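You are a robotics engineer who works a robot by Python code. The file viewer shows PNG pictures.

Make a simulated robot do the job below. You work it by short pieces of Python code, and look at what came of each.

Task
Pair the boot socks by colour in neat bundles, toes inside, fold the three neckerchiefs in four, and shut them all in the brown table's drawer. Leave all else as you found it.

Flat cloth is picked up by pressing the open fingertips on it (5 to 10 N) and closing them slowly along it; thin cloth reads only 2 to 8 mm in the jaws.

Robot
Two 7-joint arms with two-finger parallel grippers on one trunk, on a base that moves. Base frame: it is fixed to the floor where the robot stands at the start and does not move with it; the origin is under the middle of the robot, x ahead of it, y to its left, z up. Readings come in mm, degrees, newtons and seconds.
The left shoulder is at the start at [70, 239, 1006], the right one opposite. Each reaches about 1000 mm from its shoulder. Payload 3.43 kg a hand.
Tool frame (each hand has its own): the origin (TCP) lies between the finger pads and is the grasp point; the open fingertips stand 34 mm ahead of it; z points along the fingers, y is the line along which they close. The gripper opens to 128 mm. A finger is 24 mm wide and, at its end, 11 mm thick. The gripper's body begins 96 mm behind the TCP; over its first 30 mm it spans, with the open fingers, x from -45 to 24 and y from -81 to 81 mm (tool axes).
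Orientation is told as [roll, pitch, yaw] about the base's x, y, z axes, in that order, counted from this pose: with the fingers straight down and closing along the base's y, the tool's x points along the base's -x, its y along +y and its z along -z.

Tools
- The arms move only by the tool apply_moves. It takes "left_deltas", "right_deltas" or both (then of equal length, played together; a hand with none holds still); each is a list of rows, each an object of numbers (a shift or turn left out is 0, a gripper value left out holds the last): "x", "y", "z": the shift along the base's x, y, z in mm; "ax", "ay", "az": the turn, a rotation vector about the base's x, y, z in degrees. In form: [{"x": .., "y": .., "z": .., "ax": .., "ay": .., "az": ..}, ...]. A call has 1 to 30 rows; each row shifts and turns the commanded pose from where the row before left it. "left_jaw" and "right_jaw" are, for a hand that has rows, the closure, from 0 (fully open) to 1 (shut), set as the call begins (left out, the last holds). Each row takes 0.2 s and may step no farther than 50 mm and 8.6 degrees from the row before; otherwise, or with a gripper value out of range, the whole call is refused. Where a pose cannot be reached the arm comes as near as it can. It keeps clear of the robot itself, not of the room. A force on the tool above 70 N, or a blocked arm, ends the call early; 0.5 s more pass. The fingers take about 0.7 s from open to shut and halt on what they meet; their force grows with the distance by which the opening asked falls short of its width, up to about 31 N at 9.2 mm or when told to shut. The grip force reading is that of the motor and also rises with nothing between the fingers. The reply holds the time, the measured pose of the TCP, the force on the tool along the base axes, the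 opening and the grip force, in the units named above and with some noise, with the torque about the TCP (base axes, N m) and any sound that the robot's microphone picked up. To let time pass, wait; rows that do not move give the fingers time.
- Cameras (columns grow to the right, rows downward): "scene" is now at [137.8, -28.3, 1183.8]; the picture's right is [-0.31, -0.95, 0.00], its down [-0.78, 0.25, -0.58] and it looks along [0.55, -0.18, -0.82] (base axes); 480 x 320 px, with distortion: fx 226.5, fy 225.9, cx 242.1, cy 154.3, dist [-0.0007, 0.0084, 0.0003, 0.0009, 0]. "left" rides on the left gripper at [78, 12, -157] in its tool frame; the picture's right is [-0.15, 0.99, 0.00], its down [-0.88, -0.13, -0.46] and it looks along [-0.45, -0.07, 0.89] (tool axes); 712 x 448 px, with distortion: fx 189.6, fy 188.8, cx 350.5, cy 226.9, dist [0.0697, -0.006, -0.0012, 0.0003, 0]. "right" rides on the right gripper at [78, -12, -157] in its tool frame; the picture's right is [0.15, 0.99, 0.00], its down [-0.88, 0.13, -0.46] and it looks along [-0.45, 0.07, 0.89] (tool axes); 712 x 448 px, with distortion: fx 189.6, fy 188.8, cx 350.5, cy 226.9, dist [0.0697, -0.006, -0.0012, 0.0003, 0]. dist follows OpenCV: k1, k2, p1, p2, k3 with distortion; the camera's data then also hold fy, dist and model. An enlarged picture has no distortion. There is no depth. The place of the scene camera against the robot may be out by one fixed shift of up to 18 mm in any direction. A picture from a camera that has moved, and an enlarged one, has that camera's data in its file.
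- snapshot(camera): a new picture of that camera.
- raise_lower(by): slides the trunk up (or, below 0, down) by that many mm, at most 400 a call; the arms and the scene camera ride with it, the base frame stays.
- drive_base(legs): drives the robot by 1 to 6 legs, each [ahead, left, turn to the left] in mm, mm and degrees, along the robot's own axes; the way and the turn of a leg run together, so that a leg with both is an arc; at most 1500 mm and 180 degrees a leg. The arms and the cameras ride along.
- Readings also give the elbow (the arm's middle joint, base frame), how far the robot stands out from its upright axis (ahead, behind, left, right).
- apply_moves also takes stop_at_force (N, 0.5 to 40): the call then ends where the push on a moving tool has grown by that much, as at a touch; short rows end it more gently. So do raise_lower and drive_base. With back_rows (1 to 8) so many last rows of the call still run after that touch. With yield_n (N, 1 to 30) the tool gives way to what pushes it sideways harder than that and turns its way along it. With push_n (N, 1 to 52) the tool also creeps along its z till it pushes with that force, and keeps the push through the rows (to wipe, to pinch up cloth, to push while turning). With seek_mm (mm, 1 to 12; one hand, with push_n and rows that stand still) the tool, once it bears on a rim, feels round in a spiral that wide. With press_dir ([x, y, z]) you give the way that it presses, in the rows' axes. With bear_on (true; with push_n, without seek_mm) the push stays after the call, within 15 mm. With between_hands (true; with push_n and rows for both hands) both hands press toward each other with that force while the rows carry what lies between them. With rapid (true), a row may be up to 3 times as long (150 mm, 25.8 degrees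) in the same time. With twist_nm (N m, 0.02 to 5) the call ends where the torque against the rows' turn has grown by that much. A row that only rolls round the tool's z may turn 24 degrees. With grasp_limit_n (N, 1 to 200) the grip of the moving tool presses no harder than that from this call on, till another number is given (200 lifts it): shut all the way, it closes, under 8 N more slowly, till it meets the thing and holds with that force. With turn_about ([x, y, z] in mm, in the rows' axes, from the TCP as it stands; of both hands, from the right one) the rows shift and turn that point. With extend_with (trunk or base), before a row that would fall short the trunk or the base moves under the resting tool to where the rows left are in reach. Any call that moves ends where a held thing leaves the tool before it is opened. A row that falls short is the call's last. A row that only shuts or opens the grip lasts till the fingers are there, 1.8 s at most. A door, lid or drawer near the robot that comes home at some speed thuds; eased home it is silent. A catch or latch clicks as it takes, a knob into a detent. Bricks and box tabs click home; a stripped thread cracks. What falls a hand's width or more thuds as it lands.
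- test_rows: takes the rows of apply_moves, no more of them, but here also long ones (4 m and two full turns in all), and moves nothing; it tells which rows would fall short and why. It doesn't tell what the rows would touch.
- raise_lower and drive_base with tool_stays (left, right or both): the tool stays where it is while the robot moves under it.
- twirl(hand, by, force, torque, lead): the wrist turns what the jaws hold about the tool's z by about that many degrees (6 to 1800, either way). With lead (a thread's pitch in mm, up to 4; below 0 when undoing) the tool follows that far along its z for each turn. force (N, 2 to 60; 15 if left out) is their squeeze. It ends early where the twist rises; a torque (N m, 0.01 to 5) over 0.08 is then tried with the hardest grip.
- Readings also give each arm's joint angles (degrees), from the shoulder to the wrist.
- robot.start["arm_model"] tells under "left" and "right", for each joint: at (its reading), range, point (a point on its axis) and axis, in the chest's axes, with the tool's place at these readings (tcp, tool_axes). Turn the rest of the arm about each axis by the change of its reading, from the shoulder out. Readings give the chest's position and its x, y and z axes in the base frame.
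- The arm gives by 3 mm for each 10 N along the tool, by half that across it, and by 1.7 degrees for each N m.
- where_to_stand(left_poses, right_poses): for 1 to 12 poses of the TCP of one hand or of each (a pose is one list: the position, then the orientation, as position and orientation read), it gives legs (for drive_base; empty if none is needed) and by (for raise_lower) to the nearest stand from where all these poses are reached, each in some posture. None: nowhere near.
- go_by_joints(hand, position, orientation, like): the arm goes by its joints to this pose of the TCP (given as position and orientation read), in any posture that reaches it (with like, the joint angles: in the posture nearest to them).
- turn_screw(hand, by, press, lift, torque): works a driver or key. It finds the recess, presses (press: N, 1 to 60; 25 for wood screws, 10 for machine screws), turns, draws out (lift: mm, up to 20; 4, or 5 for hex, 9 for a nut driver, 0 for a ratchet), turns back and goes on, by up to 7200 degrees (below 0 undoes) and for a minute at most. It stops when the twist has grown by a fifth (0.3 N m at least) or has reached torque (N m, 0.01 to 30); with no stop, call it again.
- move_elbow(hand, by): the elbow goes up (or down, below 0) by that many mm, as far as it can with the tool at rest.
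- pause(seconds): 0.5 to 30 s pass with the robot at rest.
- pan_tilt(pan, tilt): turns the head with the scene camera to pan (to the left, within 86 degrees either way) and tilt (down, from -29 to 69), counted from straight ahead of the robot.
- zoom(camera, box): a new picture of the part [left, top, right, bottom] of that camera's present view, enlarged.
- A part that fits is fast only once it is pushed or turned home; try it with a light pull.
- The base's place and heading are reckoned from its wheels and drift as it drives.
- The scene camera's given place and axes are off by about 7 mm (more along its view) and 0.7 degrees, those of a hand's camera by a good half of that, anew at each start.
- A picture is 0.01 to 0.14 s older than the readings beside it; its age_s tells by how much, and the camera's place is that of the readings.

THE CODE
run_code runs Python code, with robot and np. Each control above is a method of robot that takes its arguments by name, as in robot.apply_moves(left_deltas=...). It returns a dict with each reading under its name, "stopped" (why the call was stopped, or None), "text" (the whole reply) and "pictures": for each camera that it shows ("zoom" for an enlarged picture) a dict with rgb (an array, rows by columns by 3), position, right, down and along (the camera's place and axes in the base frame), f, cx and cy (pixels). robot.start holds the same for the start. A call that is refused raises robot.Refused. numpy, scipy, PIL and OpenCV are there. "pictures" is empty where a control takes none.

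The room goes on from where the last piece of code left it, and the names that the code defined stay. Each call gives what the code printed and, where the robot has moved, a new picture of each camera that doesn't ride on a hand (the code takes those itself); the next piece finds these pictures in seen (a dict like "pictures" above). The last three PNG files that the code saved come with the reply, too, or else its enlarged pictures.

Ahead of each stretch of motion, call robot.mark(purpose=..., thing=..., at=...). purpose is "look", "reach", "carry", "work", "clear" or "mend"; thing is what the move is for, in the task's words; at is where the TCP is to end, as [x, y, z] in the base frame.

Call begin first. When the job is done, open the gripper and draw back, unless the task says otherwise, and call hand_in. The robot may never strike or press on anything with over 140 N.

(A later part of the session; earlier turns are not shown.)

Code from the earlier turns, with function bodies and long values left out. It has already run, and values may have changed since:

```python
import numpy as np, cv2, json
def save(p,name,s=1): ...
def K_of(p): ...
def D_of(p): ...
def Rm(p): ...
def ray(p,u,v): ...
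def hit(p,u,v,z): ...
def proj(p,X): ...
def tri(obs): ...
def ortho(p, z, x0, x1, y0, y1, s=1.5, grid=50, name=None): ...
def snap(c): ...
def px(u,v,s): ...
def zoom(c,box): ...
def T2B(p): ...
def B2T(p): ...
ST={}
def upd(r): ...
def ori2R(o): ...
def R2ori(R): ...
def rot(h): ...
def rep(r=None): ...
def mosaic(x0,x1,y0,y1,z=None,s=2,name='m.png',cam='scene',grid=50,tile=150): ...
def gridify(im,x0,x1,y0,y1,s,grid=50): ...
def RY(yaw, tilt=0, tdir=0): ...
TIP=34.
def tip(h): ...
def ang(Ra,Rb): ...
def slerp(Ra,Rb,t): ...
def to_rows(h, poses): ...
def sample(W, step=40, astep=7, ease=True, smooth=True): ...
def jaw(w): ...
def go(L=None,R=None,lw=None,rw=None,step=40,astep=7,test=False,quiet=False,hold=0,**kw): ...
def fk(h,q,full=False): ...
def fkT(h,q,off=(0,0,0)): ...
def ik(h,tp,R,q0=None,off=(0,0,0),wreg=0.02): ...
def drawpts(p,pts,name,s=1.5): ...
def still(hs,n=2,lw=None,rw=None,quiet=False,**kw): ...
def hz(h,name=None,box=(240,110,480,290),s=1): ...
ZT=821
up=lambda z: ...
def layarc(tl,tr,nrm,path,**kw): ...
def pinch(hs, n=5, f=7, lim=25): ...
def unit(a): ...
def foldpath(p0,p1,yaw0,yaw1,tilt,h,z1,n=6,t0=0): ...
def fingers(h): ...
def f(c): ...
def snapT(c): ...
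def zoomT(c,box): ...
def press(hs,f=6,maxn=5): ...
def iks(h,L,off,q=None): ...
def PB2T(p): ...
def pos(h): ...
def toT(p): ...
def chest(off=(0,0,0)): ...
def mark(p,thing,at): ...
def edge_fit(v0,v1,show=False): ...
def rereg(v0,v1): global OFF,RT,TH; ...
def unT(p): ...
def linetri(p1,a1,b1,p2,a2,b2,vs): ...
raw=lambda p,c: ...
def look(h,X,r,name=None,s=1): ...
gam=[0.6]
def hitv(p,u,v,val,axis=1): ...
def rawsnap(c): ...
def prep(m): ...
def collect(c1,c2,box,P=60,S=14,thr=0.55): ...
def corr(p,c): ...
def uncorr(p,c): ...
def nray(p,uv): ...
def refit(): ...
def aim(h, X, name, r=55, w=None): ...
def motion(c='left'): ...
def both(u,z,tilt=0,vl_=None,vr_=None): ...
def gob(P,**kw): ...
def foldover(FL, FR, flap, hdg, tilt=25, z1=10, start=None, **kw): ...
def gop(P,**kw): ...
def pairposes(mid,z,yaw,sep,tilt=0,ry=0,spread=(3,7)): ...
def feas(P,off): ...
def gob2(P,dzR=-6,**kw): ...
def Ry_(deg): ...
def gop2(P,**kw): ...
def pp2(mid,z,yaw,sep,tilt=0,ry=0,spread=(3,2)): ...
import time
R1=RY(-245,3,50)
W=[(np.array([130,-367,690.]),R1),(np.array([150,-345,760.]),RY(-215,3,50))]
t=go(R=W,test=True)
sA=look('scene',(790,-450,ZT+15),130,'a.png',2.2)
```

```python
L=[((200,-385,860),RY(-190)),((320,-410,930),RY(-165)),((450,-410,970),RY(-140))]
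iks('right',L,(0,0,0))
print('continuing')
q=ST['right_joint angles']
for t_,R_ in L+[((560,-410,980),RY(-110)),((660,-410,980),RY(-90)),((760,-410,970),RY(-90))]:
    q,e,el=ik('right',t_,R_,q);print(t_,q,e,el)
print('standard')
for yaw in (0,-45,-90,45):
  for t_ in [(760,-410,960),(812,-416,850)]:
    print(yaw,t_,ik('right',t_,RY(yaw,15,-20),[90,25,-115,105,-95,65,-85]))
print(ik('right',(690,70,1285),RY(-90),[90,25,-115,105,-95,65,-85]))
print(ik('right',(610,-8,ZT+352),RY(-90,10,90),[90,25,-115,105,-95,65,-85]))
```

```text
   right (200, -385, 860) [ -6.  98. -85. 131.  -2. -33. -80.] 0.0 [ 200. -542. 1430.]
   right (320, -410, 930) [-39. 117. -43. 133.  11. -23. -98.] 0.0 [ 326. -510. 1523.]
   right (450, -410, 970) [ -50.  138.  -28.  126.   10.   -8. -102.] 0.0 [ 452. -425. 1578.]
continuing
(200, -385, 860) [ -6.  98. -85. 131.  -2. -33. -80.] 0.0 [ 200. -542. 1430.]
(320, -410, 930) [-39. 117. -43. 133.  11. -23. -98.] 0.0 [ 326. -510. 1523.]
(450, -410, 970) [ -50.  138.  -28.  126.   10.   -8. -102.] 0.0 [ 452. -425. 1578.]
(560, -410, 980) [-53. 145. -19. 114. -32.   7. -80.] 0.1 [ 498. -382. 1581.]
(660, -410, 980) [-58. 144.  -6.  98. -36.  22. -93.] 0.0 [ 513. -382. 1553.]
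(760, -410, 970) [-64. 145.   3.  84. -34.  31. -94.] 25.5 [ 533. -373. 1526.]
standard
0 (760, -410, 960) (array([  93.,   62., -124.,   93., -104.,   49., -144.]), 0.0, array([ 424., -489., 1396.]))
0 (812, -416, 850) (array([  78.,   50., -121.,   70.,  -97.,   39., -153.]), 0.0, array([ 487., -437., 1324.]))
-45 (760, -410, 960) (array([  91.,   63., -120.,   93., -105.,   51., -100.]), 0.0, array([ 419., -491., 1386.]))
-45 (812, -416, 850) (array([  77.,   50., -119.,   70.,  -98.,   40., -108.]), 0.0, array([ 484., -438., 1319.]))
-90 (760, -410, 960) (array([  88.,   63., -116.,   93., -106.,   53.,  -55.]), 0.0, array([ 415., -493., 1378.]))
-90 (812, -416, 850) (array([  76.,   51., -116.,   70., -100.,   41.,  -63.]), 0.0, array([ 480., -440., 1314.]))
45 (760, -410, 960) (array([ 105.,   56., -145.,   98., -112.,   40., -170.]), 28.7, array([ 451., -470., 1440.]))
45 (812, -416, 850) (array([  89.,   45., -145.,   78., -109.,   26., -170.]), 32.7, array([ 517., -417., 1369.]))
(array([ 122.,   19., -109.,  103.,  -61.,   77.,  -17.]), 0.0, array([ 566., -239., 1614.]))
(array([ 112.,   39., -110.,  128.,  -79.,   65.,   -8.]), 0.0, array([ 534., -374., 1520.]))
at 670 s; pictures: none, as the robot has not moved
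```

```python
q1,e,el=ik('right',(230,-395,885),RY(-190),ST['right_joint angles'])
for yaw,tt in [(-60,(765,-405,965)),(-90,(765,-405,965))]:
    q2,e,el=ik('right',tt,RY(yaw,10,-20),[90,60,-115,95,-105,53,-70])
    print(q1,q2)
    for s in np.linspace(0,1,9):
        q=q1*(1-s)+q2*s; p,A,J=fkT('right',q,(0,0,0)); print(round(s,2),(p+A[:,2]*TIP).round(),A[:,2].round(2),J[3].round())
```

```text
[-14. 103. -74. 133.   5. -31. -83.] [  89.   60. -116.   88.  -98.   56.  -91.]
0.0 [ 222. -399.  885.] [-0.01 -0.01 -1.  ] [ 219. -539. 1462.]
0.12 [ 314. -361.  861.] [ 0.22  0.16 -0.96] [ 201. -542. 1425.]
0.25 [ 393. -319.  854.] [ 0.35  0.34 -0.87] [ 200. -543. 1386.]
0.38 [ 456. -278.  856.] [ 0.37  0.49 -0.79] [ 218. -540. 1349.]
0.5 [ 507. -250.  859.] [ 0.31  0.59 -0.75] [ 251. -535. 1323.]
0.62 [ 556. -244.  860.] [ 0.21  0.59 -0.78] [ 295. -526. 1311.]
0.75 [ 613. -268.  867.] [ 0.13  0.48 -0.87] [ 345. -514. 1316.]
0.88 [ 685. -321.  895.] [ 0.11  0.26 -0.96] [ 394. -499. 1340.]
1.0 [ 769. -398.  965.] [ 0.17 -0.06 -0.98] [ 437. -481. 1382.]
[-14. 103. -74. 133.   5. -31. -83.] [  88.   61. -115.   88.  -98.   57.  -62.]
0.0 [ 222. -399.  885.] [-0.01 -0.01 -1.  ] [ 219. -539. 1462.]
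0.12 [ 314. -362.  861.] [ 0.21  0.16 -0.96] [ 201. -542. 1426.]
0.25 [ 392. -320.  855.] [ 0.35  0.34 -0.87] [ 200. -543. 1387.]
0.38 [ 454. -281.  857.] [ 0.37  0.49 -0.79] [ 216. -540. 1352.]
0.5 [ 504. -254.  860.] [ 0.31  0.58 -0.75] [ 248. -535. 1325.]
0.62 [ 551. -250.  860.] [ 0.21  0.59 -0.78] [ 290. -527. 1313.]
0.75 [ 607. -274.  866.] [ 0.12  0.48 -0.87] [ 339. -516. 1317.]
0.88 [ 677. -329.  893.] [ 0.1   0.25 -0.96] [ 388. -502. 1339.]
1.0 [ 759. -406.  961.] [ 0.15 -0.06 -0.99] [ 430. -485. 1379.]
at 670 s; pictures: none, as the robot has not moved
```

```python
Rm0=RY(-190,18,20)
t0=np.array([265,-360,905.])
q1,e,el=ik('right',t0,Rm0,ST['right_joint angles']);print(q1,e)
RG=RY(-80,12,-20); tG=np.array([830,-400,990.])
q2,e,el=ik('right',tG,RG,[90,60,-115,95,-105,53,-70]);print(q2,e)
for s in np.linspace(0,1,9):
    q=q1*(1-s)+q2*s; p,A,J=fkT('right',q,(0,0,0)); print(round(s,2),(p+A[:,2]*TIP).round(),A[:,2].round(2),J[3].round())
t=go(R=[(np.array([190,-355,830.]),RY(-203,8,20)),(t0,Rm0)],test=True)
```

```text
[  3. 103. -95. 135. -40. -30. -50.] 0.0
[  89.   54. -113.   78.  -94.   58.  -76.] 0.0
0.0 [ 270. -356.  906.] [ 0.3   0.11 -0.95] [ 188. -537. 1465.]
0.12 [ 328. -324.  874.] [ 0.36  0.28 -0.89] [ 186. -542. 1418.]
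0.25 [ 386. -297.  850.] [ 0.36  0.41 -0.84] [ 200. -542. 1374.]
0.38 [ 445. -279.  833.] [ 0.32  0.49 -0.81] [ 231. -538. 1338.]
0.5 [ 510. -273.  824.] [ 0.25  0.51 -0.82] [ 273. -530. 1314.]
0.62 [ 582. -284.  827.] [ 0.19  0.46 -0.87] [ 324. -518. 1305.]
0.75 [ 662. -309.  850.] [ 0.15  0.34 -0.93] [ 378. -502. 1314.]
0.88 [ 747. -349.  901.] [ 0.15  0.16 -0.97] [ 430. -481. 1340.]
1.0 [ 828. -396.  988.] [ 0.19 -0.07 -0.98] [ 475. -455. 1383.]
6 rows: every row is in reach
at 670 s; pictures: scene
```

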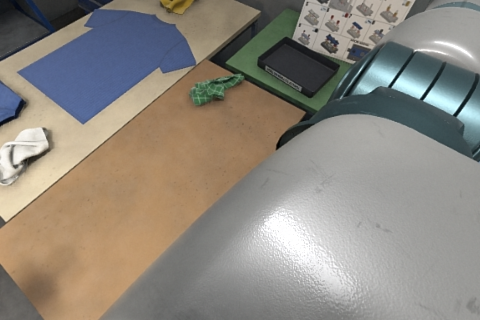

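```python
W=[(np.array([190,-355,830.]),RY(-203,8,20))]
for s,tt in [(0.0,(280,-350,905)),(0.25,(400,-310,935)),(0.5,(530,-285,945)),(0.75,(680,-320,960)),(0.88,(760,-360,975)),(1.0,(830,-400,990))]:
    q=q1*(1-s)+q2*s; p,A,J=fkT('right',q,(0,0,0)); W.append((np.array(tt,float),A if s<1 else RG))
PS=sample({'right':W},40,7)['right']; q=np.array(ST['right_joint angles'])
for t_,R_ in PS:
    q,e,el=ik('right',t_,R_,q); print(t_.round(),q,e,el)
t=go(R=W,test=True)
```

```text
[ 160. -347.  777.] [ -1.  85. -99. 122. -21. -37. -42.] 0.0 [ 189. -537. 1330.]
[ 179. -352.  810.] [ -1.  89. -99. 126. -25. -37. -46.] 0.0 [ 189. -541. 1364.]
[ 202. -354.  840.] [ -0.  94. -98. 130. -29. -36. -49.] 0.0 [ 190. -542. 1395.]
[ 232. -353.  865.] [  1.  97. -96. 132. -31. -34. -51.] 0.0 [ 190. -542. 1420.]
[ 261. -351.  889.] [  2. 100. -94. 135. -34. -32. -53.] 0.0 [ 190. -540. 1445.]
[ 289. -347.  907.] [  3. 103. -92. 135. -36. -29. -54.] 0.0 [ 190. -538. 1462.]
[ 315. -338.  914.] [  4. 103. -89. 135. -38. -23. -57.] 0.0 [ 190. -537. 1466.]
[ 341. -330.  920.] [  5. 103. -86. 133. -40. -18. -59.] 0.0 [ 190. -537. 1467.]
[ 367. -321.  927.] [  7. 103. -83. 132. -42. -12. -60.] 0.0 [ 190. -537. 1465.]
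[ 393. -312.  933.] [ 10. 102. -81. 130. -44.  -5. -61.] 0.0 [ 189. -538. 1460.]
[ 419. -306.  936.] [  1. 101. -68. 128. -44.  -1. -63.] 0.0 [ 206. -539. 1456.]
[ 447. -301.  939.] [-14. 101. -49. 126. -47.   2. -62.] 0.0 [ 230. -540. 1453.]
[ 474. -296.  941.] [-26. 101. -34. 123. -53.   6. -60.] 0.0 [ 248. -539. 1447.]
[ 501. -291.  943.] [-36. 100. -19. 121. -58.  11. -58.] 0.0 [ 258. -539. 1436.]
[ 529. -285.  945.] [-50. 101.  -1. 118. -57.  16. -63.] 0.0 [ 277. -538. 1427.]
[ 560. -292.  948.] [-57. 105.   8. 114. -55.  18. -66.] 0.0 [ 312. -530. 1437.]
[ 591. -299.  951.] [-62. 110.  13. 111. -54.  20. -70.] 0.0 [ 344. -521. 1445.]
[ 623. -307.  954.] [-64. 114.  17. 107. -52.  23. -74.] 0.0 [ 375. -508. 1453.]
[ 654. -314.  957.] [-64. 122.  14. 102. -42.  22. -86.] 0.0 [ 419. -485. 1473.]
[ 686. -323.  961.] [-64. 129.  11.  98. -30.  22. -99.] 0.0 [ 460. -454. 1492.]
[ 719. -339.  967.] [ -64.  136.    8.   93.  -24.   22. -105.] 0.0 [ 492. -424. 1507.]
[ 751. -356.  973.] [ -64.  145.    1.   89.   -5.   21. -123.] 2.3 [ 532. -374. 1525.]
[ 783. -373.  980.] [ -64.  145.    4.   87.  -25.   22. -106.] 9.2 [ 534. -373. 1526.]
[ 814. -391.  987.] [-64. 145.   7.  85. -44.  23. -93.] 19.0 [ 534. -371. 1527.]
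[ 830. -400.  990.] [-64. 145.   9.  84. -52.  24. -87.] 25.0 [ 535. -371. 1527.]
25 rows: every row is in reach
at 670 s; pictures: scene
```

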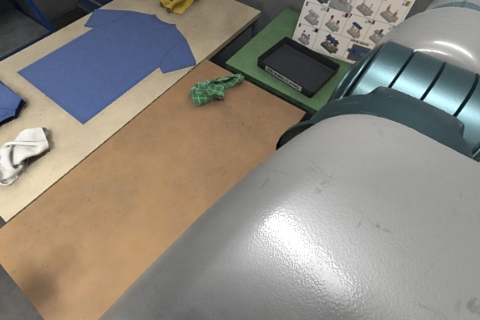

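```python
mark('reach','green neckerchief',(870,-411,ZT+34))
go(R=W,rw=26)
gA=look('right',(830,-420,ZT+12),110,'a.png',1.5)
M=mosaic(700,940,-600,-300,z=ZT+8,s=3,cam='right',name='b.png',grid=20,tile=150)
```

```text
> right joints allow a turn about the tool's z of: [280.0, -90.0]
left [ 668.7  427.3 1132. ] [  2.4 -55.1 -92.9] F [ 2.4 -4.6  2.8] w 29.5 g 0.1 q [97, 76, -119, 107, 147, -50, -93] elb [ 389.  769. 1398.]
right [ 823.2 -397.3 1023.5] [ 10.3  -5.7 -80.5] F [-1.   0.1  0.6] w 25.9 g 0.0 q [49, 49, -42, 79, -124, 88, -86] elb [ 441. -433. 1223.]
t 675.2 chest [ 163.  130. 1399.] base [111.9, 170.5, 14.4]
at 675 s; pictures: scene, a.png, b.png
```

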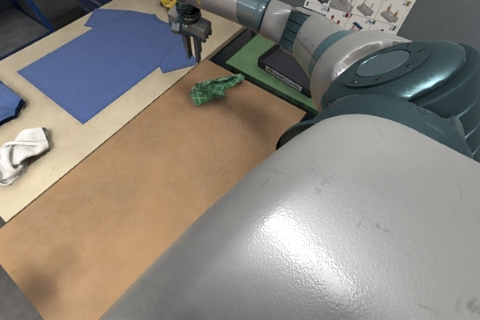

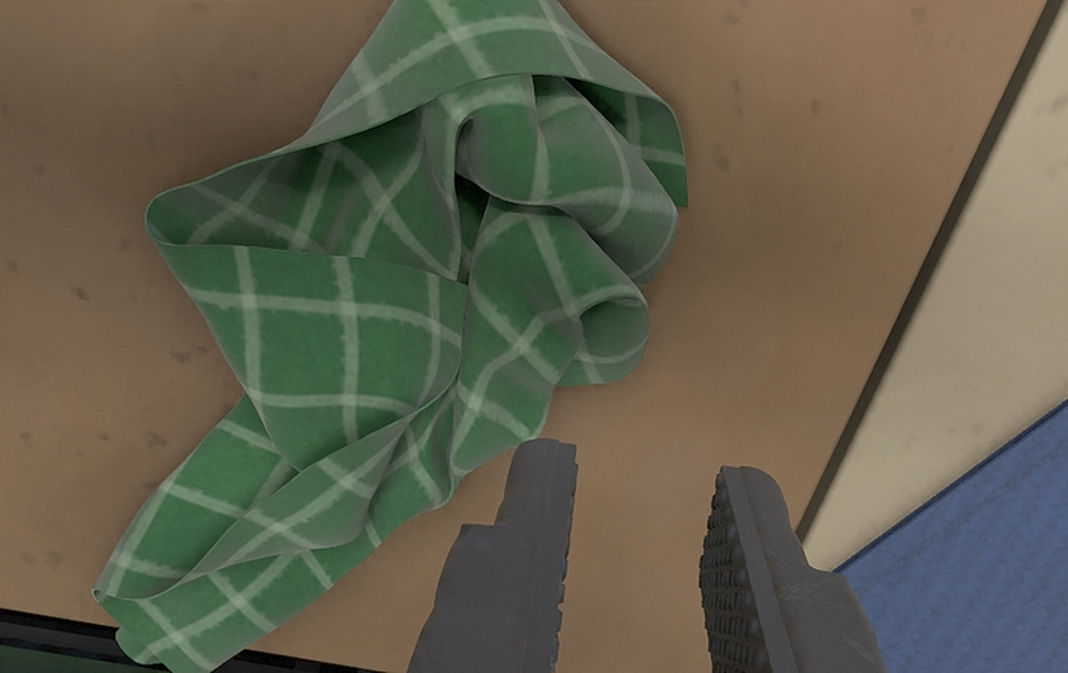

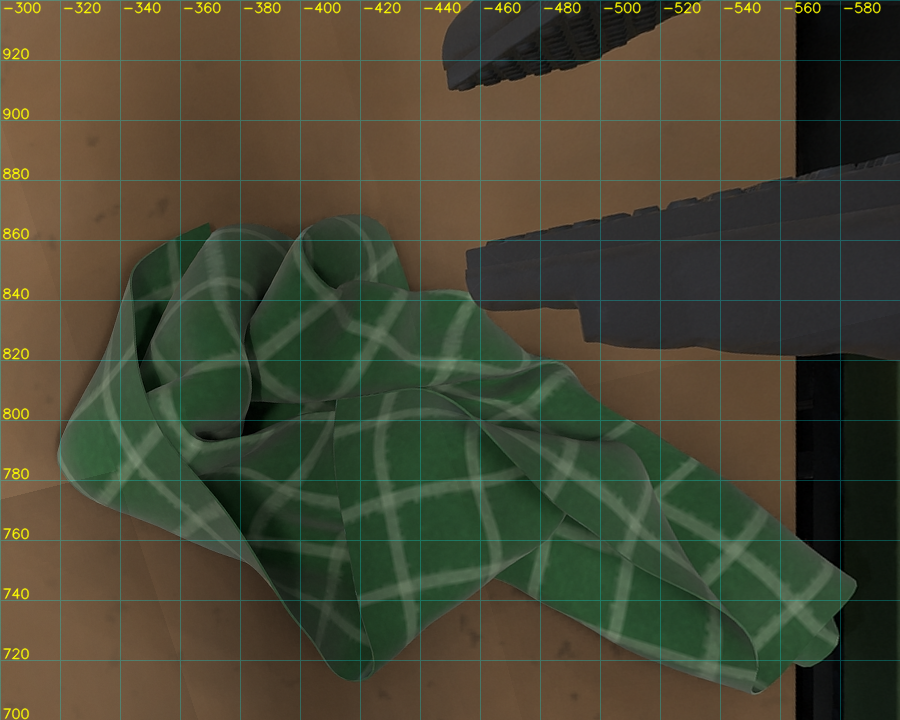

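```python
for nm,a,b in [('B',(428,390),(466,284)),('hem s1',(447,405),(434,274)),('hem s2',(520,446),(343,257)),('hem s3',(587,470),(241,247)),('x11',(466,376),(442,325)),('x21',(540,418),(350,305)),('x31',(600,440),(250,302)),('x22',(568,362),(351,400)),('x32',(632,378),(258,398)),('A',(250,426),(688,206)),('lump',(435,398),(455,160))]:
    X,e=tri([(sA,a[0]/2.2,a[1]/2.2),(gA,b[0]/1.5,b[1]/1.5)]); print(nm,X.round(1),np.round(e,1))
gB=look('right',(795,-405,ZT+20),55,'a.png',1.6)
sB=look('scene',(795,-405,ZT+20),55,'b.png',2.2)
print(gB['position'])
```

```text
B [ 803.9 -407.1  846.3] [0.4 0.4]
hem s1 [ 794.5 -407.   844.7] [0.1 0.1]
hem s2 [ 768.1 -413.6  833.9] [1.1 1.1]
hem s3 [ 739.8 -418.4  835.3] [0.9 0.9]
x11 [ 800.3 -422.9  842.3] [0.9 0.9]
x21 [ 772.5 -428.9  832. ] [2. 2.]
x31 [ 744.9 -433.2  835.5] [0.2 0.2]
x22 [ 779.4 -456.6  835. ] [0.3 0.3]
x32 [ 751.9 -461.3  839.5] [0.2 0.2]
A [ 868.3 -371.8  817.9] [1.2 1.2]
lump [ 784.1 -378.3  873.6] [11.1 11.1]
[ 766.3389569  -315.00611288 1168.64970015]
at 675 s; pictures: a.png, b.png
```

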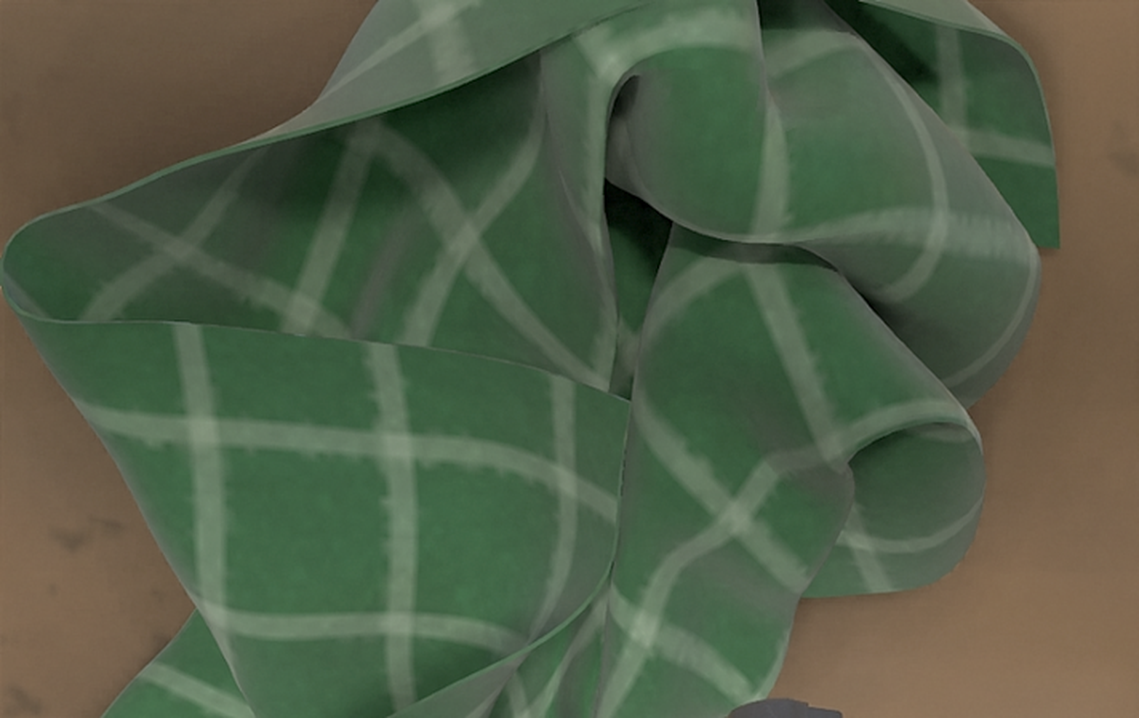

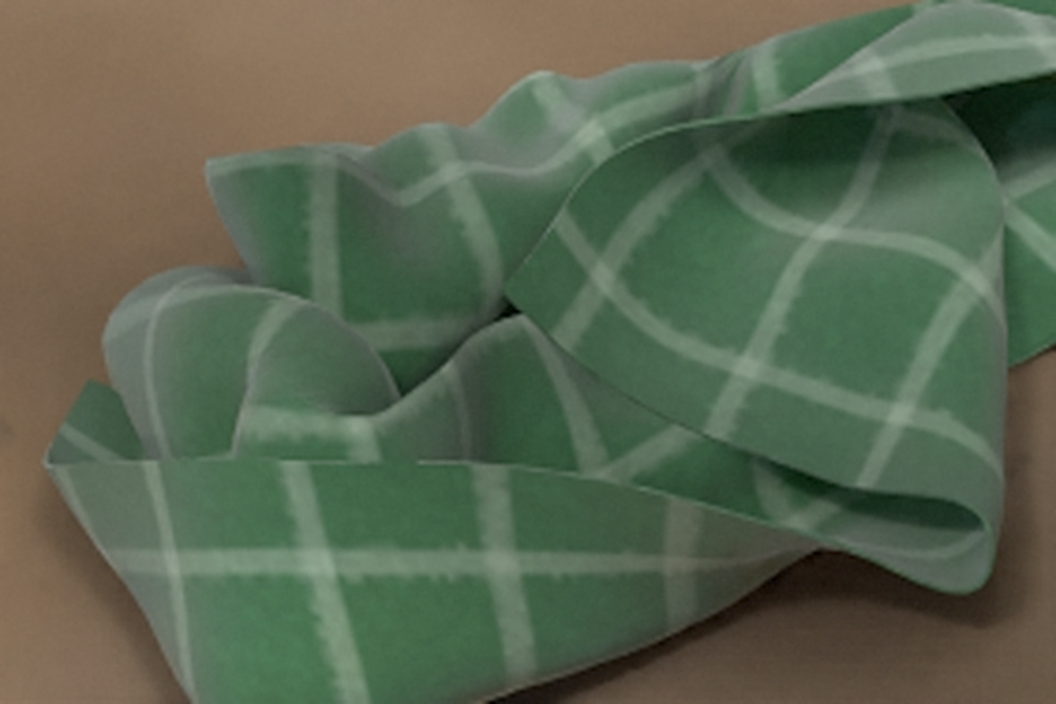

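```python
for nm,a,b in [('B',(508,295),(630,401)),('hemBC s1',(560,210),(617,508)),('x11',(600,272),(567,478)),('x21',(745,372),(395,445)),('x12',(712,160),(530,640)),('x22',(825,232),(400,625)),('valley x',(457,172),(735,520)),('valley x2',(592,135),(645,635)),('ridge stripe',(535,325),(600,388)),('low x',(610,480),(462,243)),('curl',(320,155),(835,460)),('A',(92,380),(1059,246)),('A s1',(65,430),(1052,153)),('hem s',(150,463),(870,3)),('lump x',(245,425),(775,228))]:
    X,e=tri([(sB,a[0]/2.2,a[1]/2.2),(gB,b[0]/1.6,b[1]/1.6)]); print(nm,X.round(1),np.round(e,1))
# hem curve: for hand camera pixels, find the scene ray that meets it
hs=[(508,295),(535,255),(560,210),(590,175),(620,150),(660,132),(700,122),(760,115),(800,108),(860,102),(940,95)]
hs=np.array(hs,float); tt=np.linspace(0,len(hs)-1,300); HS=np.stack([np.interp(tt,range(len(hs)),hs[:,k]) for k in (0,1)],1)
for b in [(630,401),(624,460),(617,520),(612,565),(590,600),(560,625),(520,650),(460,685)]:
    r=[tri([(sB,a[0]/2.2,a[1]/2.2),(gB,b[0]/1.6,b[1]/1.6)]) for a in HS]; i=int(np.argmin([x[1][0] for x in r])); print(b,HS[i].round(),r[i][0].round(1),round(r[i][1][0],1))
```

```text
B [ 804.3 -407.8  846.7] [0.8 0.8]
hemBC s1 [ 805.9 -423.2  851.5] [1. 1.]
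x11 [ 798.5 -423.1  842.8] [0.6 0.6]
x21 [ 772.8 -427.8  833.1] [0.1 0.1]
x12 [ 798.8 -451.   844.2] [1.1 1.1]
x22 [ 779.1 -455.9  836.9] [0.1 0.1]
valley x [ 823.9 -419.6  852.1] [0.7 0.7]
valley x2 [ 816.6 -443.7  845.7] [0.1 0.1]
ridge stripe [ 799.9 -408.4  842.3] [0.8 0.8]
low x [ 775.7 -395.9  833.3] [1.2 1.2]
curl [ 833.9 -402.1  864.1] [0.1 0.1]
A [ 867.9 -371.7  819.2] [1. 1.]
A s1 [ 860.2 -358.1  824.1] [1.2 1.2]
hem s [ 820.9 -343.9  853.6] [1. 1.]
lump x [ 823.1 -373.5  838. ] [5.6 5.6]
(630, 401) [508. 295.] [ 804.3 -407.8  846.7] 0.8
(624, 460) [530. 263.] [ 806.2 -416.4  846.1] 0.0
(617, 520) [558. 214.] [ 807.1 -424.9  849.2] 0.0
(612, 565) [582. 184.] [ 808.1 -432.2  849.2] 0.0
(590, 600) [612. 156.] [ 805.9 -437.6  852.3] 0.0
(560, 625) [646. 138.] [ 802.  -441.8  855. ] 0.0
(520, 650) [689. 125.] [ 796.8 -446.5  857.1] 0.0
(460, 685) [759. 115.] [ 789.1 -454.8  857.1] 0.1
at 675 s; pictures: none, as the robot has not moved
```

```python
A=np.array([868,-372,ZT+0.]); out=unit(-15); print(out)
RA=RY(-105,2,165)
W=[(A+out*24+up(70),RY(-102,4,100)),(A+out*27+up(12),RA)]
t=go(R=W+[(A-out*13,RA)],test=True)
if 'every row' in str(t):
    mark('reach','green neckerchief',A-out*13+up(34))
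    go(R=W,rw=30,step=30)
    aim('right',A-out*13,'a.png',r=50)
    M=mosaic(800,920,-430,-310,z=ZT+1,s=6,cam='right',name='b.png',grid=10,tile=150)
```

```text
[ 0.96592583 -0.25881905  0.        ]
8 rows: right hand would fall short: row 5, 6 (row 5: the arm is stretched; short by 8.0 mm and 1.0 degrees; another posture of the arm reaches the last pose; with extend_with the robot looks for a place from which the rows are in reach)
at 675 s; pictures: scene
```

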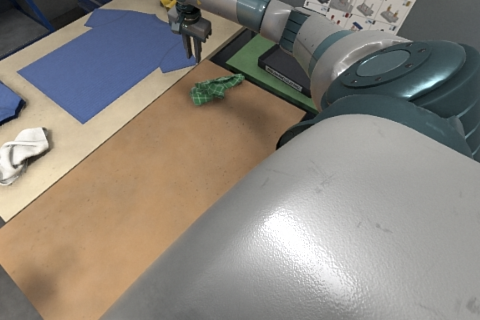

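```python
W=[(A+out*24+up(70),RY(-102,8,-20)),(A+out*27+up(12),RY(-105,4,-25))]
t=go(R=W+[(A-out*13,RA)],test=True)
if 'every row' in str(t):
    mark('reach','green neckerchief',A-out*13+up(34))
    go(R=W,rw=30,step=30)
    aim('right',A-out*13,'a.png',r=50)
    M=mosaic(800,920,-430,-310,z=ZT+1,s=6,cam='right',name='b.png',grid=10,tile=150)
```

```text
7 rows: every row is in reach
  > right joints allow a turn about the tool's z of: [260.0, -80.0]
left [ 668.9  428.  1131.8] [  2.3 -55.1 -92.9] F [ 2.5 -4.4  2.5] w 29.5 g 0.1 q [97, 76, -119, 107, 147, -50, -93] elb [ 388.  769. 1399.]
right [ 893.9 -378.7  865.3] [   3.8   -0.5 -104.8] F [-0.7  0.   0.4] w 29.9 g 0.1 q [61, 22, -44, 15, -130, 68, -90] elb [ 576. -269. 1224.]
t 677.2 chest [ 164.  131. 1399.] base [111.9, 170.5, 14.4]
at 677 s; pictures: scene, a.png, b.png
```

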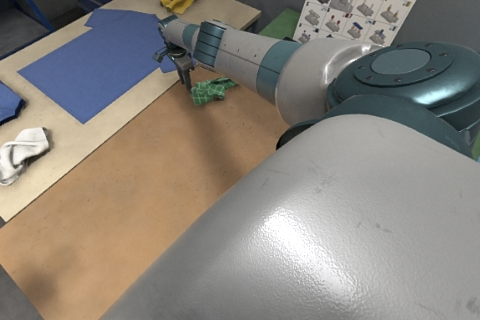

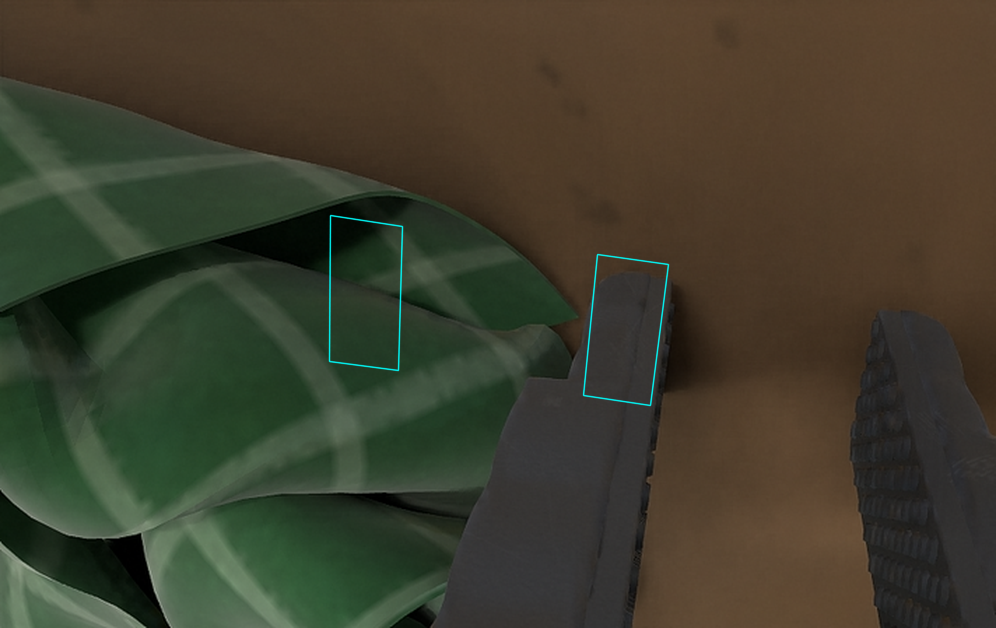

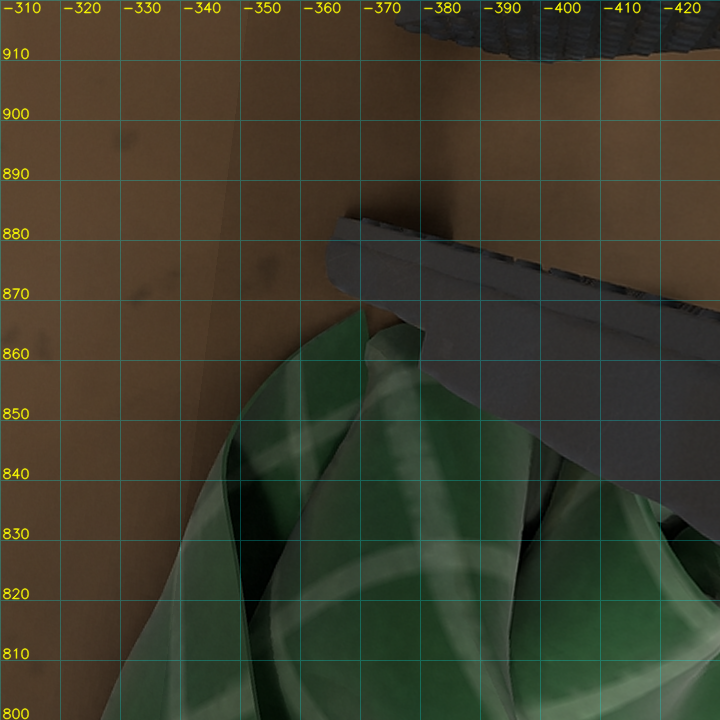

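```python
RA=RY(-40,2,230)
P1=np.array([865,-346,ZT+6.]); P2=np.array([851,-358,ZT+5.])
W=[(np.array([885,-366,ZT+36.]),RY(-85,3,-25)),(P1+up(38),RA)]
t=go(R=W+[(P1,RA),(P2,RA)],test=True)
if 'every row' in str(t):
    go(R=W,rw=26,step=30,astep=9)
    aim('right',P1,'a.png',r=50)
    M=mosaic(800,920,-430,-310,z=ZT+1,s=6,cam='right',name='b.png',grid=10,tile=150)
```

```text
12 rows: every row is in reach
  > right joints allow a turn about the tool's z of: [320.0, -30.0]
left [ 669.1  427.8 1131.7] [  2.3 -55.1 -92.9] F [ 2.3 -5.4  2.6] w 29.5 g 0.1 q [97, 76, -119, 107, 147, -50, -93] elb [ 389.  769. 1398.]
right [ 862.9 -345.   900.1] [ -2.   -0.2 -39.9] F [-0.2 -1.   0.2] w 25.9 g 0.1 q [56, 31, -51, 45, -125, 83, -137] elb [ 532. -329. 1202.]
t 680.4 chest [ 164.  131. 1399.] base [111.9, 170.5, 14.4]
at 680 s; pictures: scene, a.png, b.png
```

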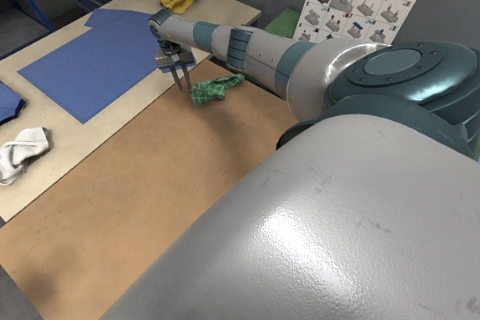

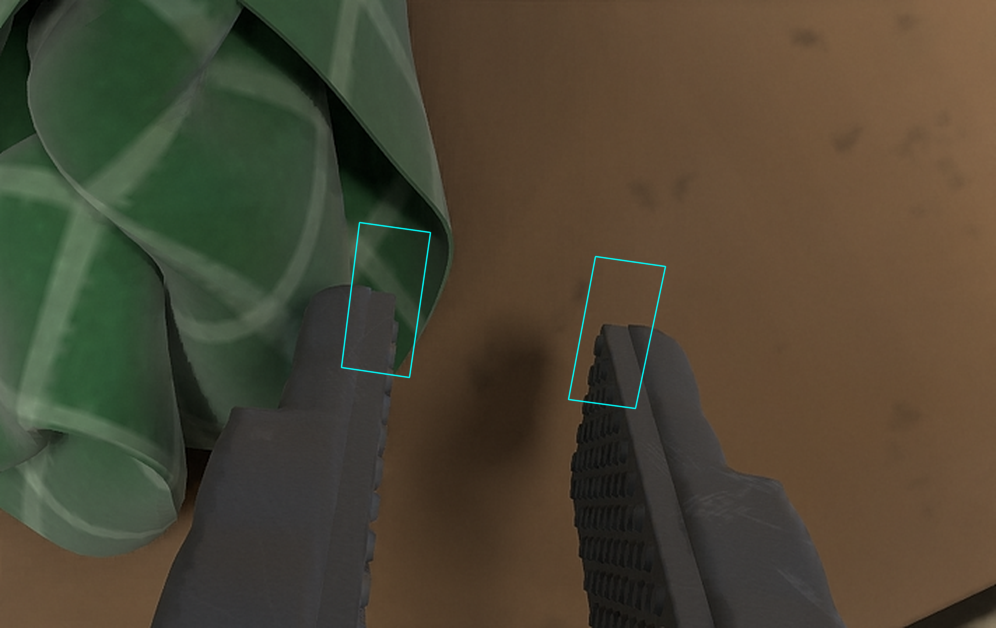

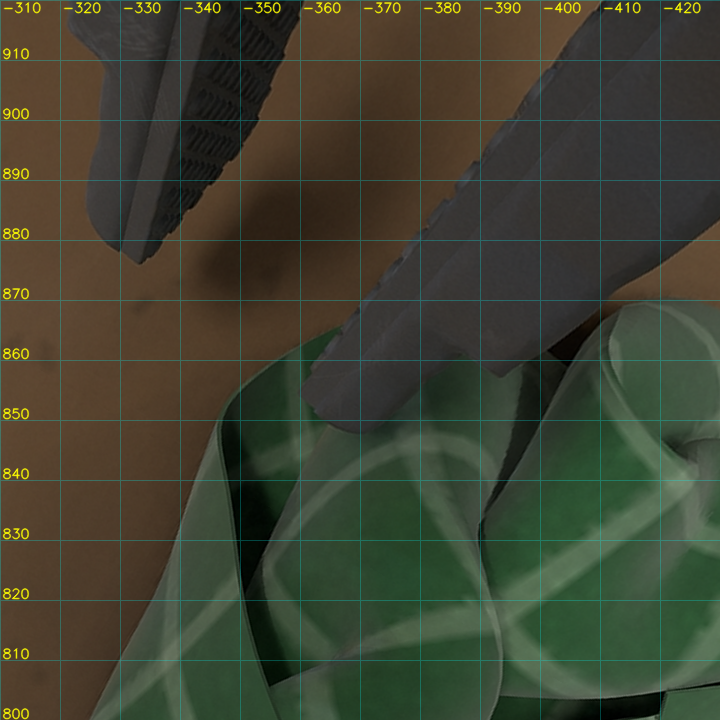

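```python
go(R=[(P1+unit(50)*2+up(14),RA),(P1,RA),(P2,RA)],step=14)
look('right',P2,50,'a.png',1.4)
```

```text
> right joints allow a turn about the tool's z of: [320.0, -30.0]
left [ 669.1  427.9 1131.7] [  2.3 -55.1 -92.8] F [ 1.5 -5.2  3. ] w 29.5 g 0.0 q [97, 76, -119, 107, 147, -50, -93] elb [ 389.  769. 1398.]
right [ 852.8 -357.   860. ] [ -2.   -0.1 -39.9] F [0.2 0.3 0.4] w 25.6 g 0.2 q [54, 30, -52, 39, -124, 78, -140] elb [ 530. -320. 1191.]
t 682.1 chest [ 164.  131. 1399.] base [111.9, 170.5, 14.4]
at 682 s; pictures: scene, a.png
```

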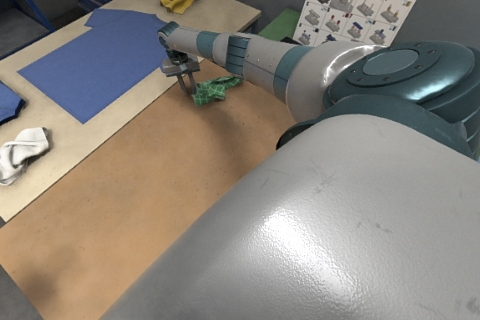

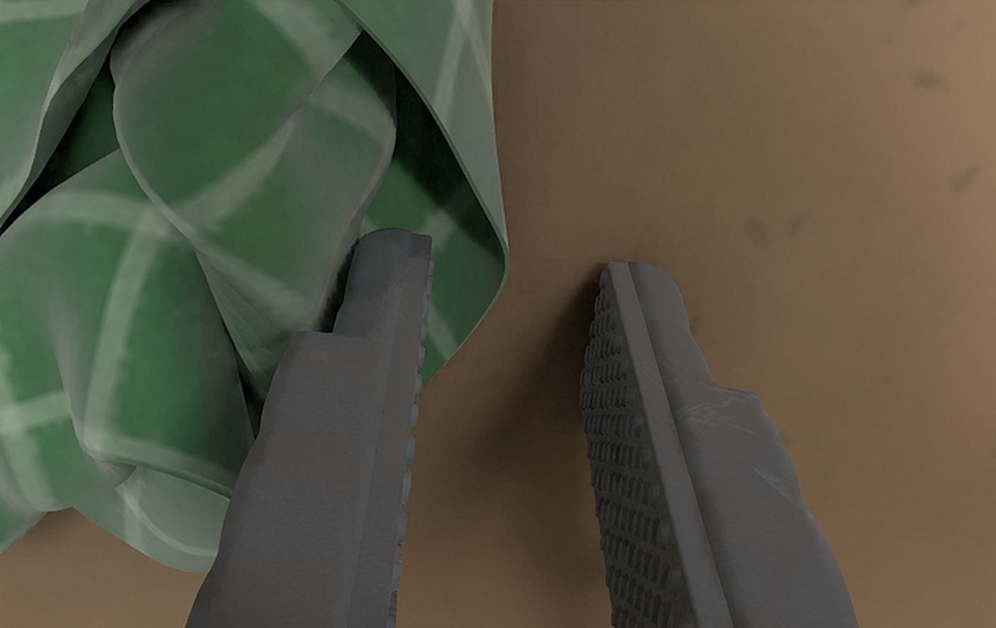

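```python
P3=P2+unit(160)*11+up(2)
go(R=[(P3,RA)],step=12,quiet=True)
look('right',P2,50,'a.png',1.4)
M=mosaic(790,910,-430,-310,z=ZT+1,s=6,cam='right',name='b.png',grid=10,tile=150)
print(tip('right'))
```

```text
[ 839.98878002 -354.07064875  828.22117766]
at 683 s; pictures: scene, a.png, b.png
```

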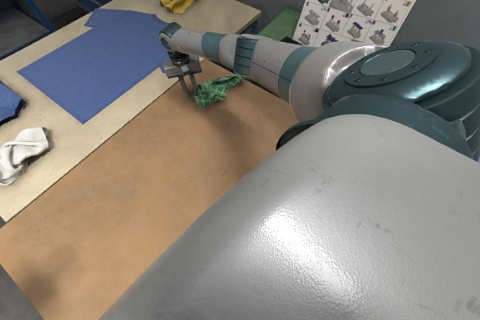

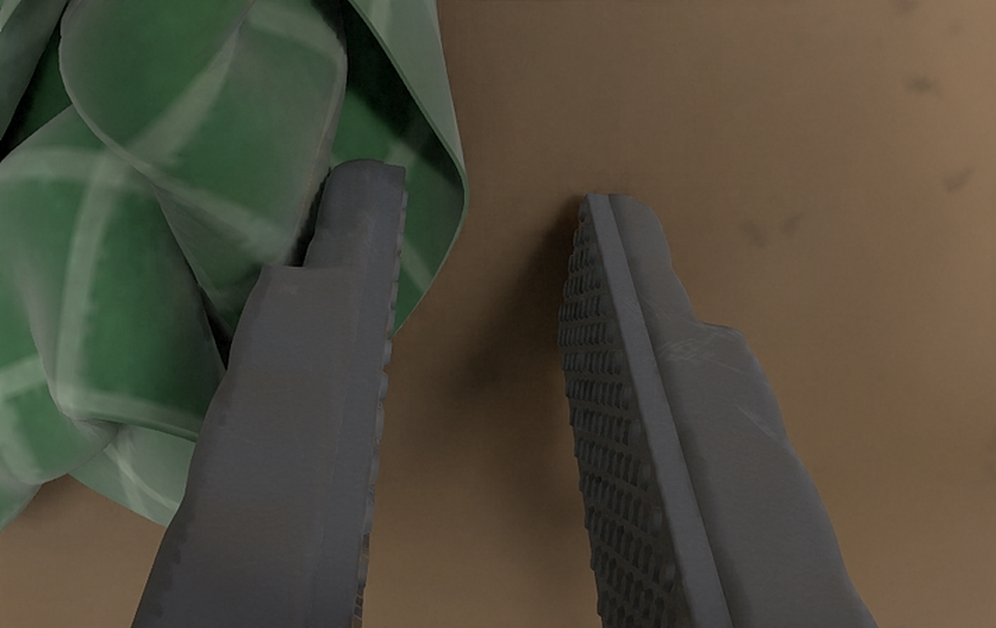

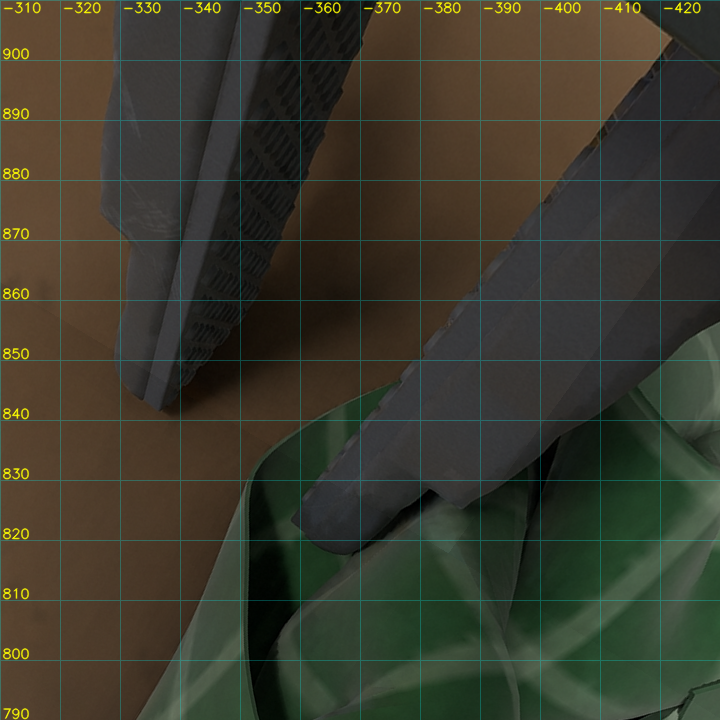

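```python
go(R=[(tip('right')-up(5)+unit(230)*1.5,RA)],step=12,quiet=True)
press(['right'],6)
look('right',tip('right'),45,'a.png',1.4)
if B2T(ST['right_force'])[2]>4.5:
    still(['right'],6,rw=0,push_n=6,grasp_limit_n=31)
    look('right',tip('right'),45,'b.png',1.4)
```

```text
touch [([839.0, -355.0, 822.0], 6.1)]
  > right joints allow a turn about the tool's z of: [320.0, -30.0]
left [ 668.9  428.  1131.8] [  2.4 -55.1 -92.9] F [ 1.9 -5.1  2.8] w 29.5 g 0.0 q [97, 76, -119, 107, 147, -50, -93] elb [ 389.  769. 1399.]
right [ 840.3 -354.5  856.2] [ -2.2  -0.1 -39.9] F [-0.2 -1.1  6.5] w 1.8 g 31.2 q [52, 32, -50, 44, -126, 79, -138] elb [ 517. -330. 1182.]
t 686.2 chest [ 163.  131. 1399.] base [111.9, 170.5, 14.4]
at 686 s; pictures: scene, a.png, b.png
```

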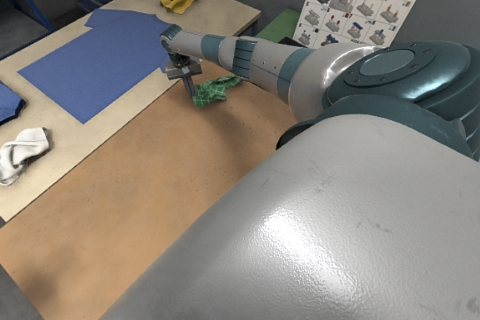

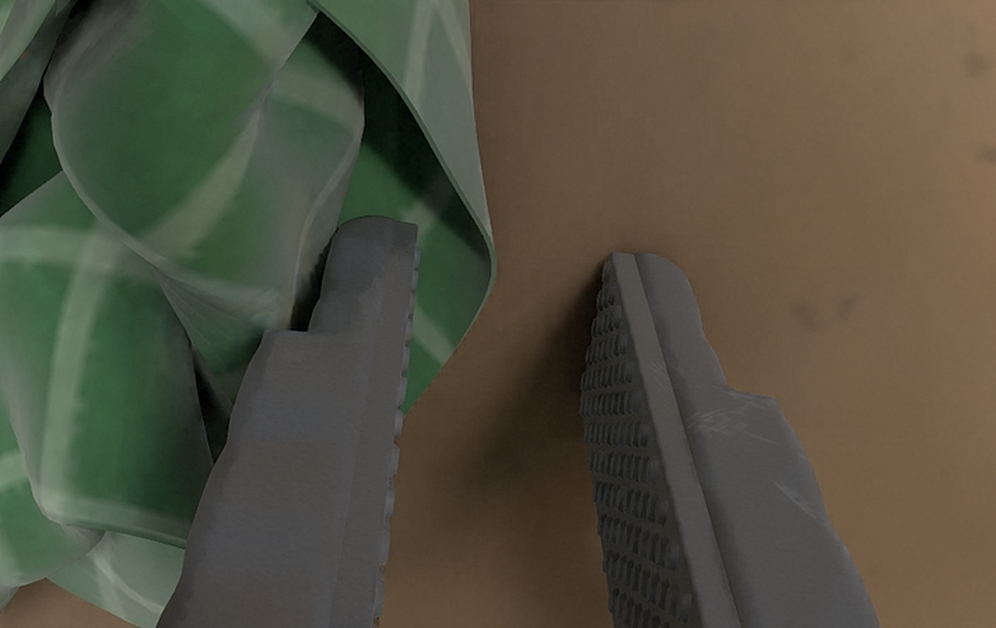

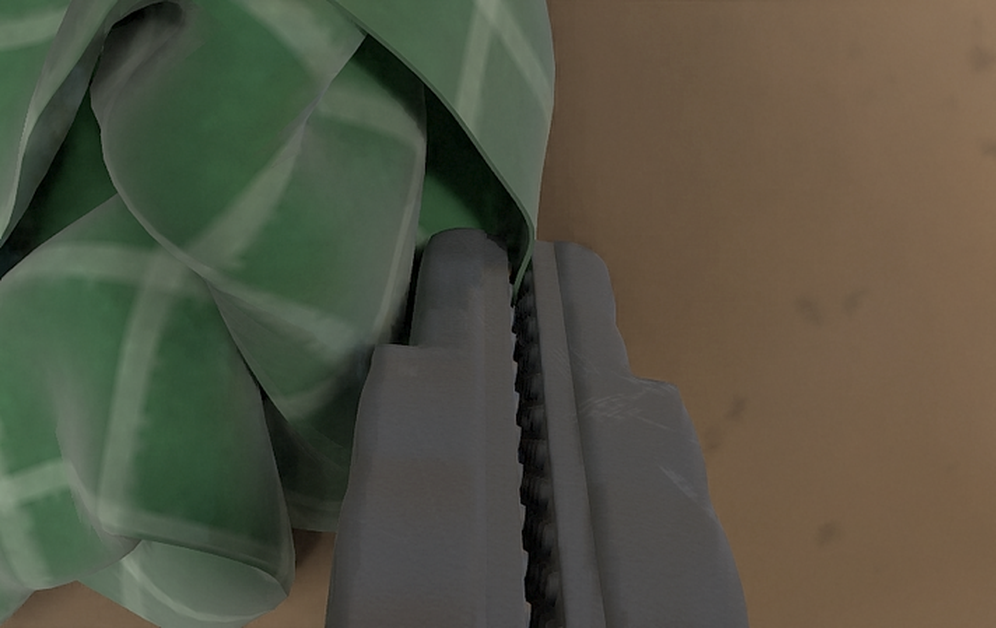

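```python
t0=tip('right')
W=[(t0+up(25),RA),(np.array([820,-335,ZT+130.]),RY(-48)),(np.array([780,-270,ZT+300.]),RY(-62)),(np.array([730,-130,ZT+430.]),RY(-78)),(np.array([690,70,1285.]),RY(-90))]
t=go(R=W,test=True)
if 'every row' in str(t):
    mark('carry','green neckerchief',(690,70,1319))
    go(R=W,step=30)
    upd(robot.pan_tilt(pan=0,tilt=50))
    gam[0]=0.75
    hA=look('scene',(690,70,1060),250,'a.png',2.2)
    hB=look('left',(690,70,1060),260,'b.png',1.4)
```

```text
20 rows: every row is in reach
  > right joints allow a turn about the tool's z of: [220.0, -160.0]
left [ 669.1  427.6 1131.7] [  2.3 -55.1 -92.9] F [ 2.  -4.3  2.6] w 29.5 g 0.0 q [97, 76, -120, 107, 147, -50, -93] elb [ 390.  768. 1400.]
right [ 689.    69.4 1316.9] [ -0.    0.3 -89.7] F [ 0.3 -0.1 -0.1] w 1.8 g 31.0 q [102, 21, -81, 105, -76, 100, -7] elb [ 612. -256. 1489.]
t 692.0 chest [ 164.  132. 1399.] base [111.9, 170.5, 14.4]
at 694 s; pictures: scene, a.png, b.png
```

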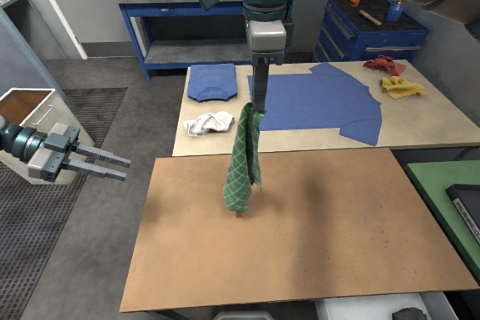

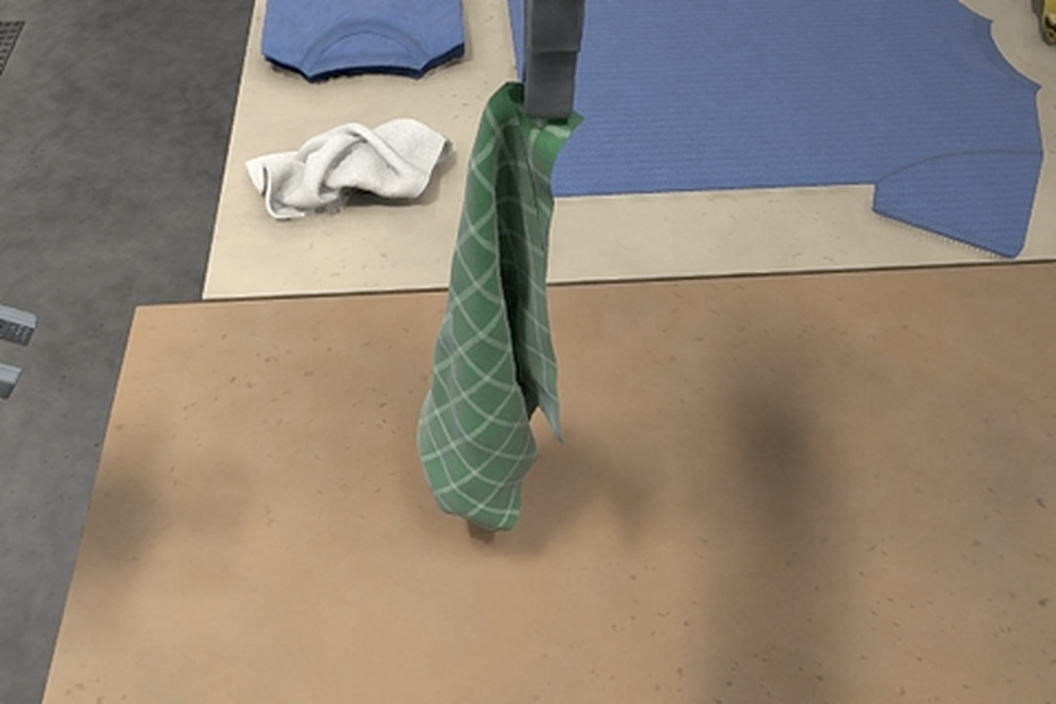

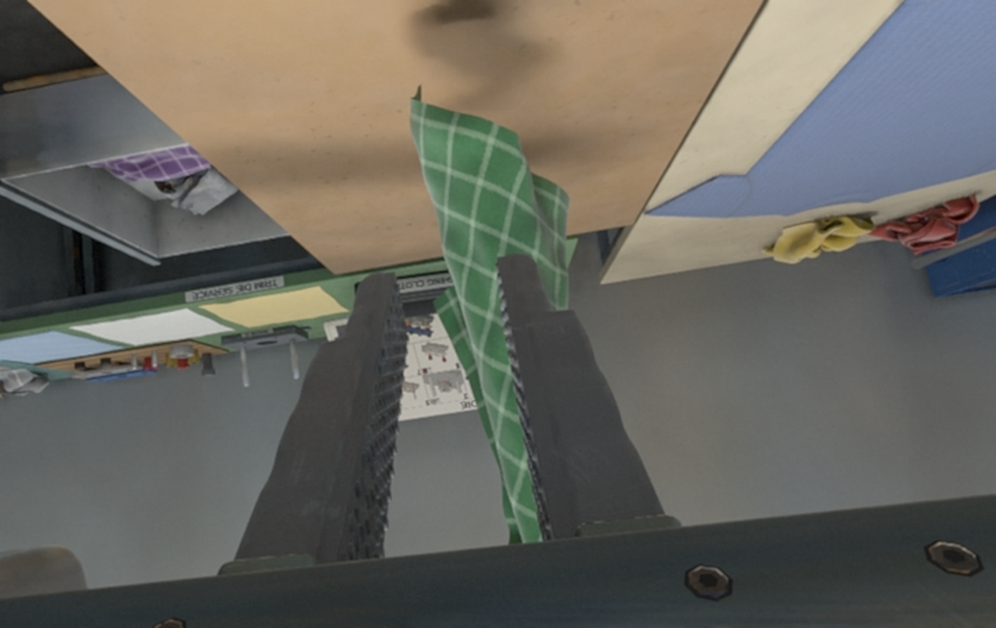

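```python
time.sleep(1.5)
hA=look('scene',(690,70,980),150,'a.png',2.2)
hB=look('left',(700,70,980),150,'b.png',1.4)
hC=look('right',(700,70,980),150,'c.png',1.4)
```

```text
at 697 s; pictures: a.png, b.png, c.png
```

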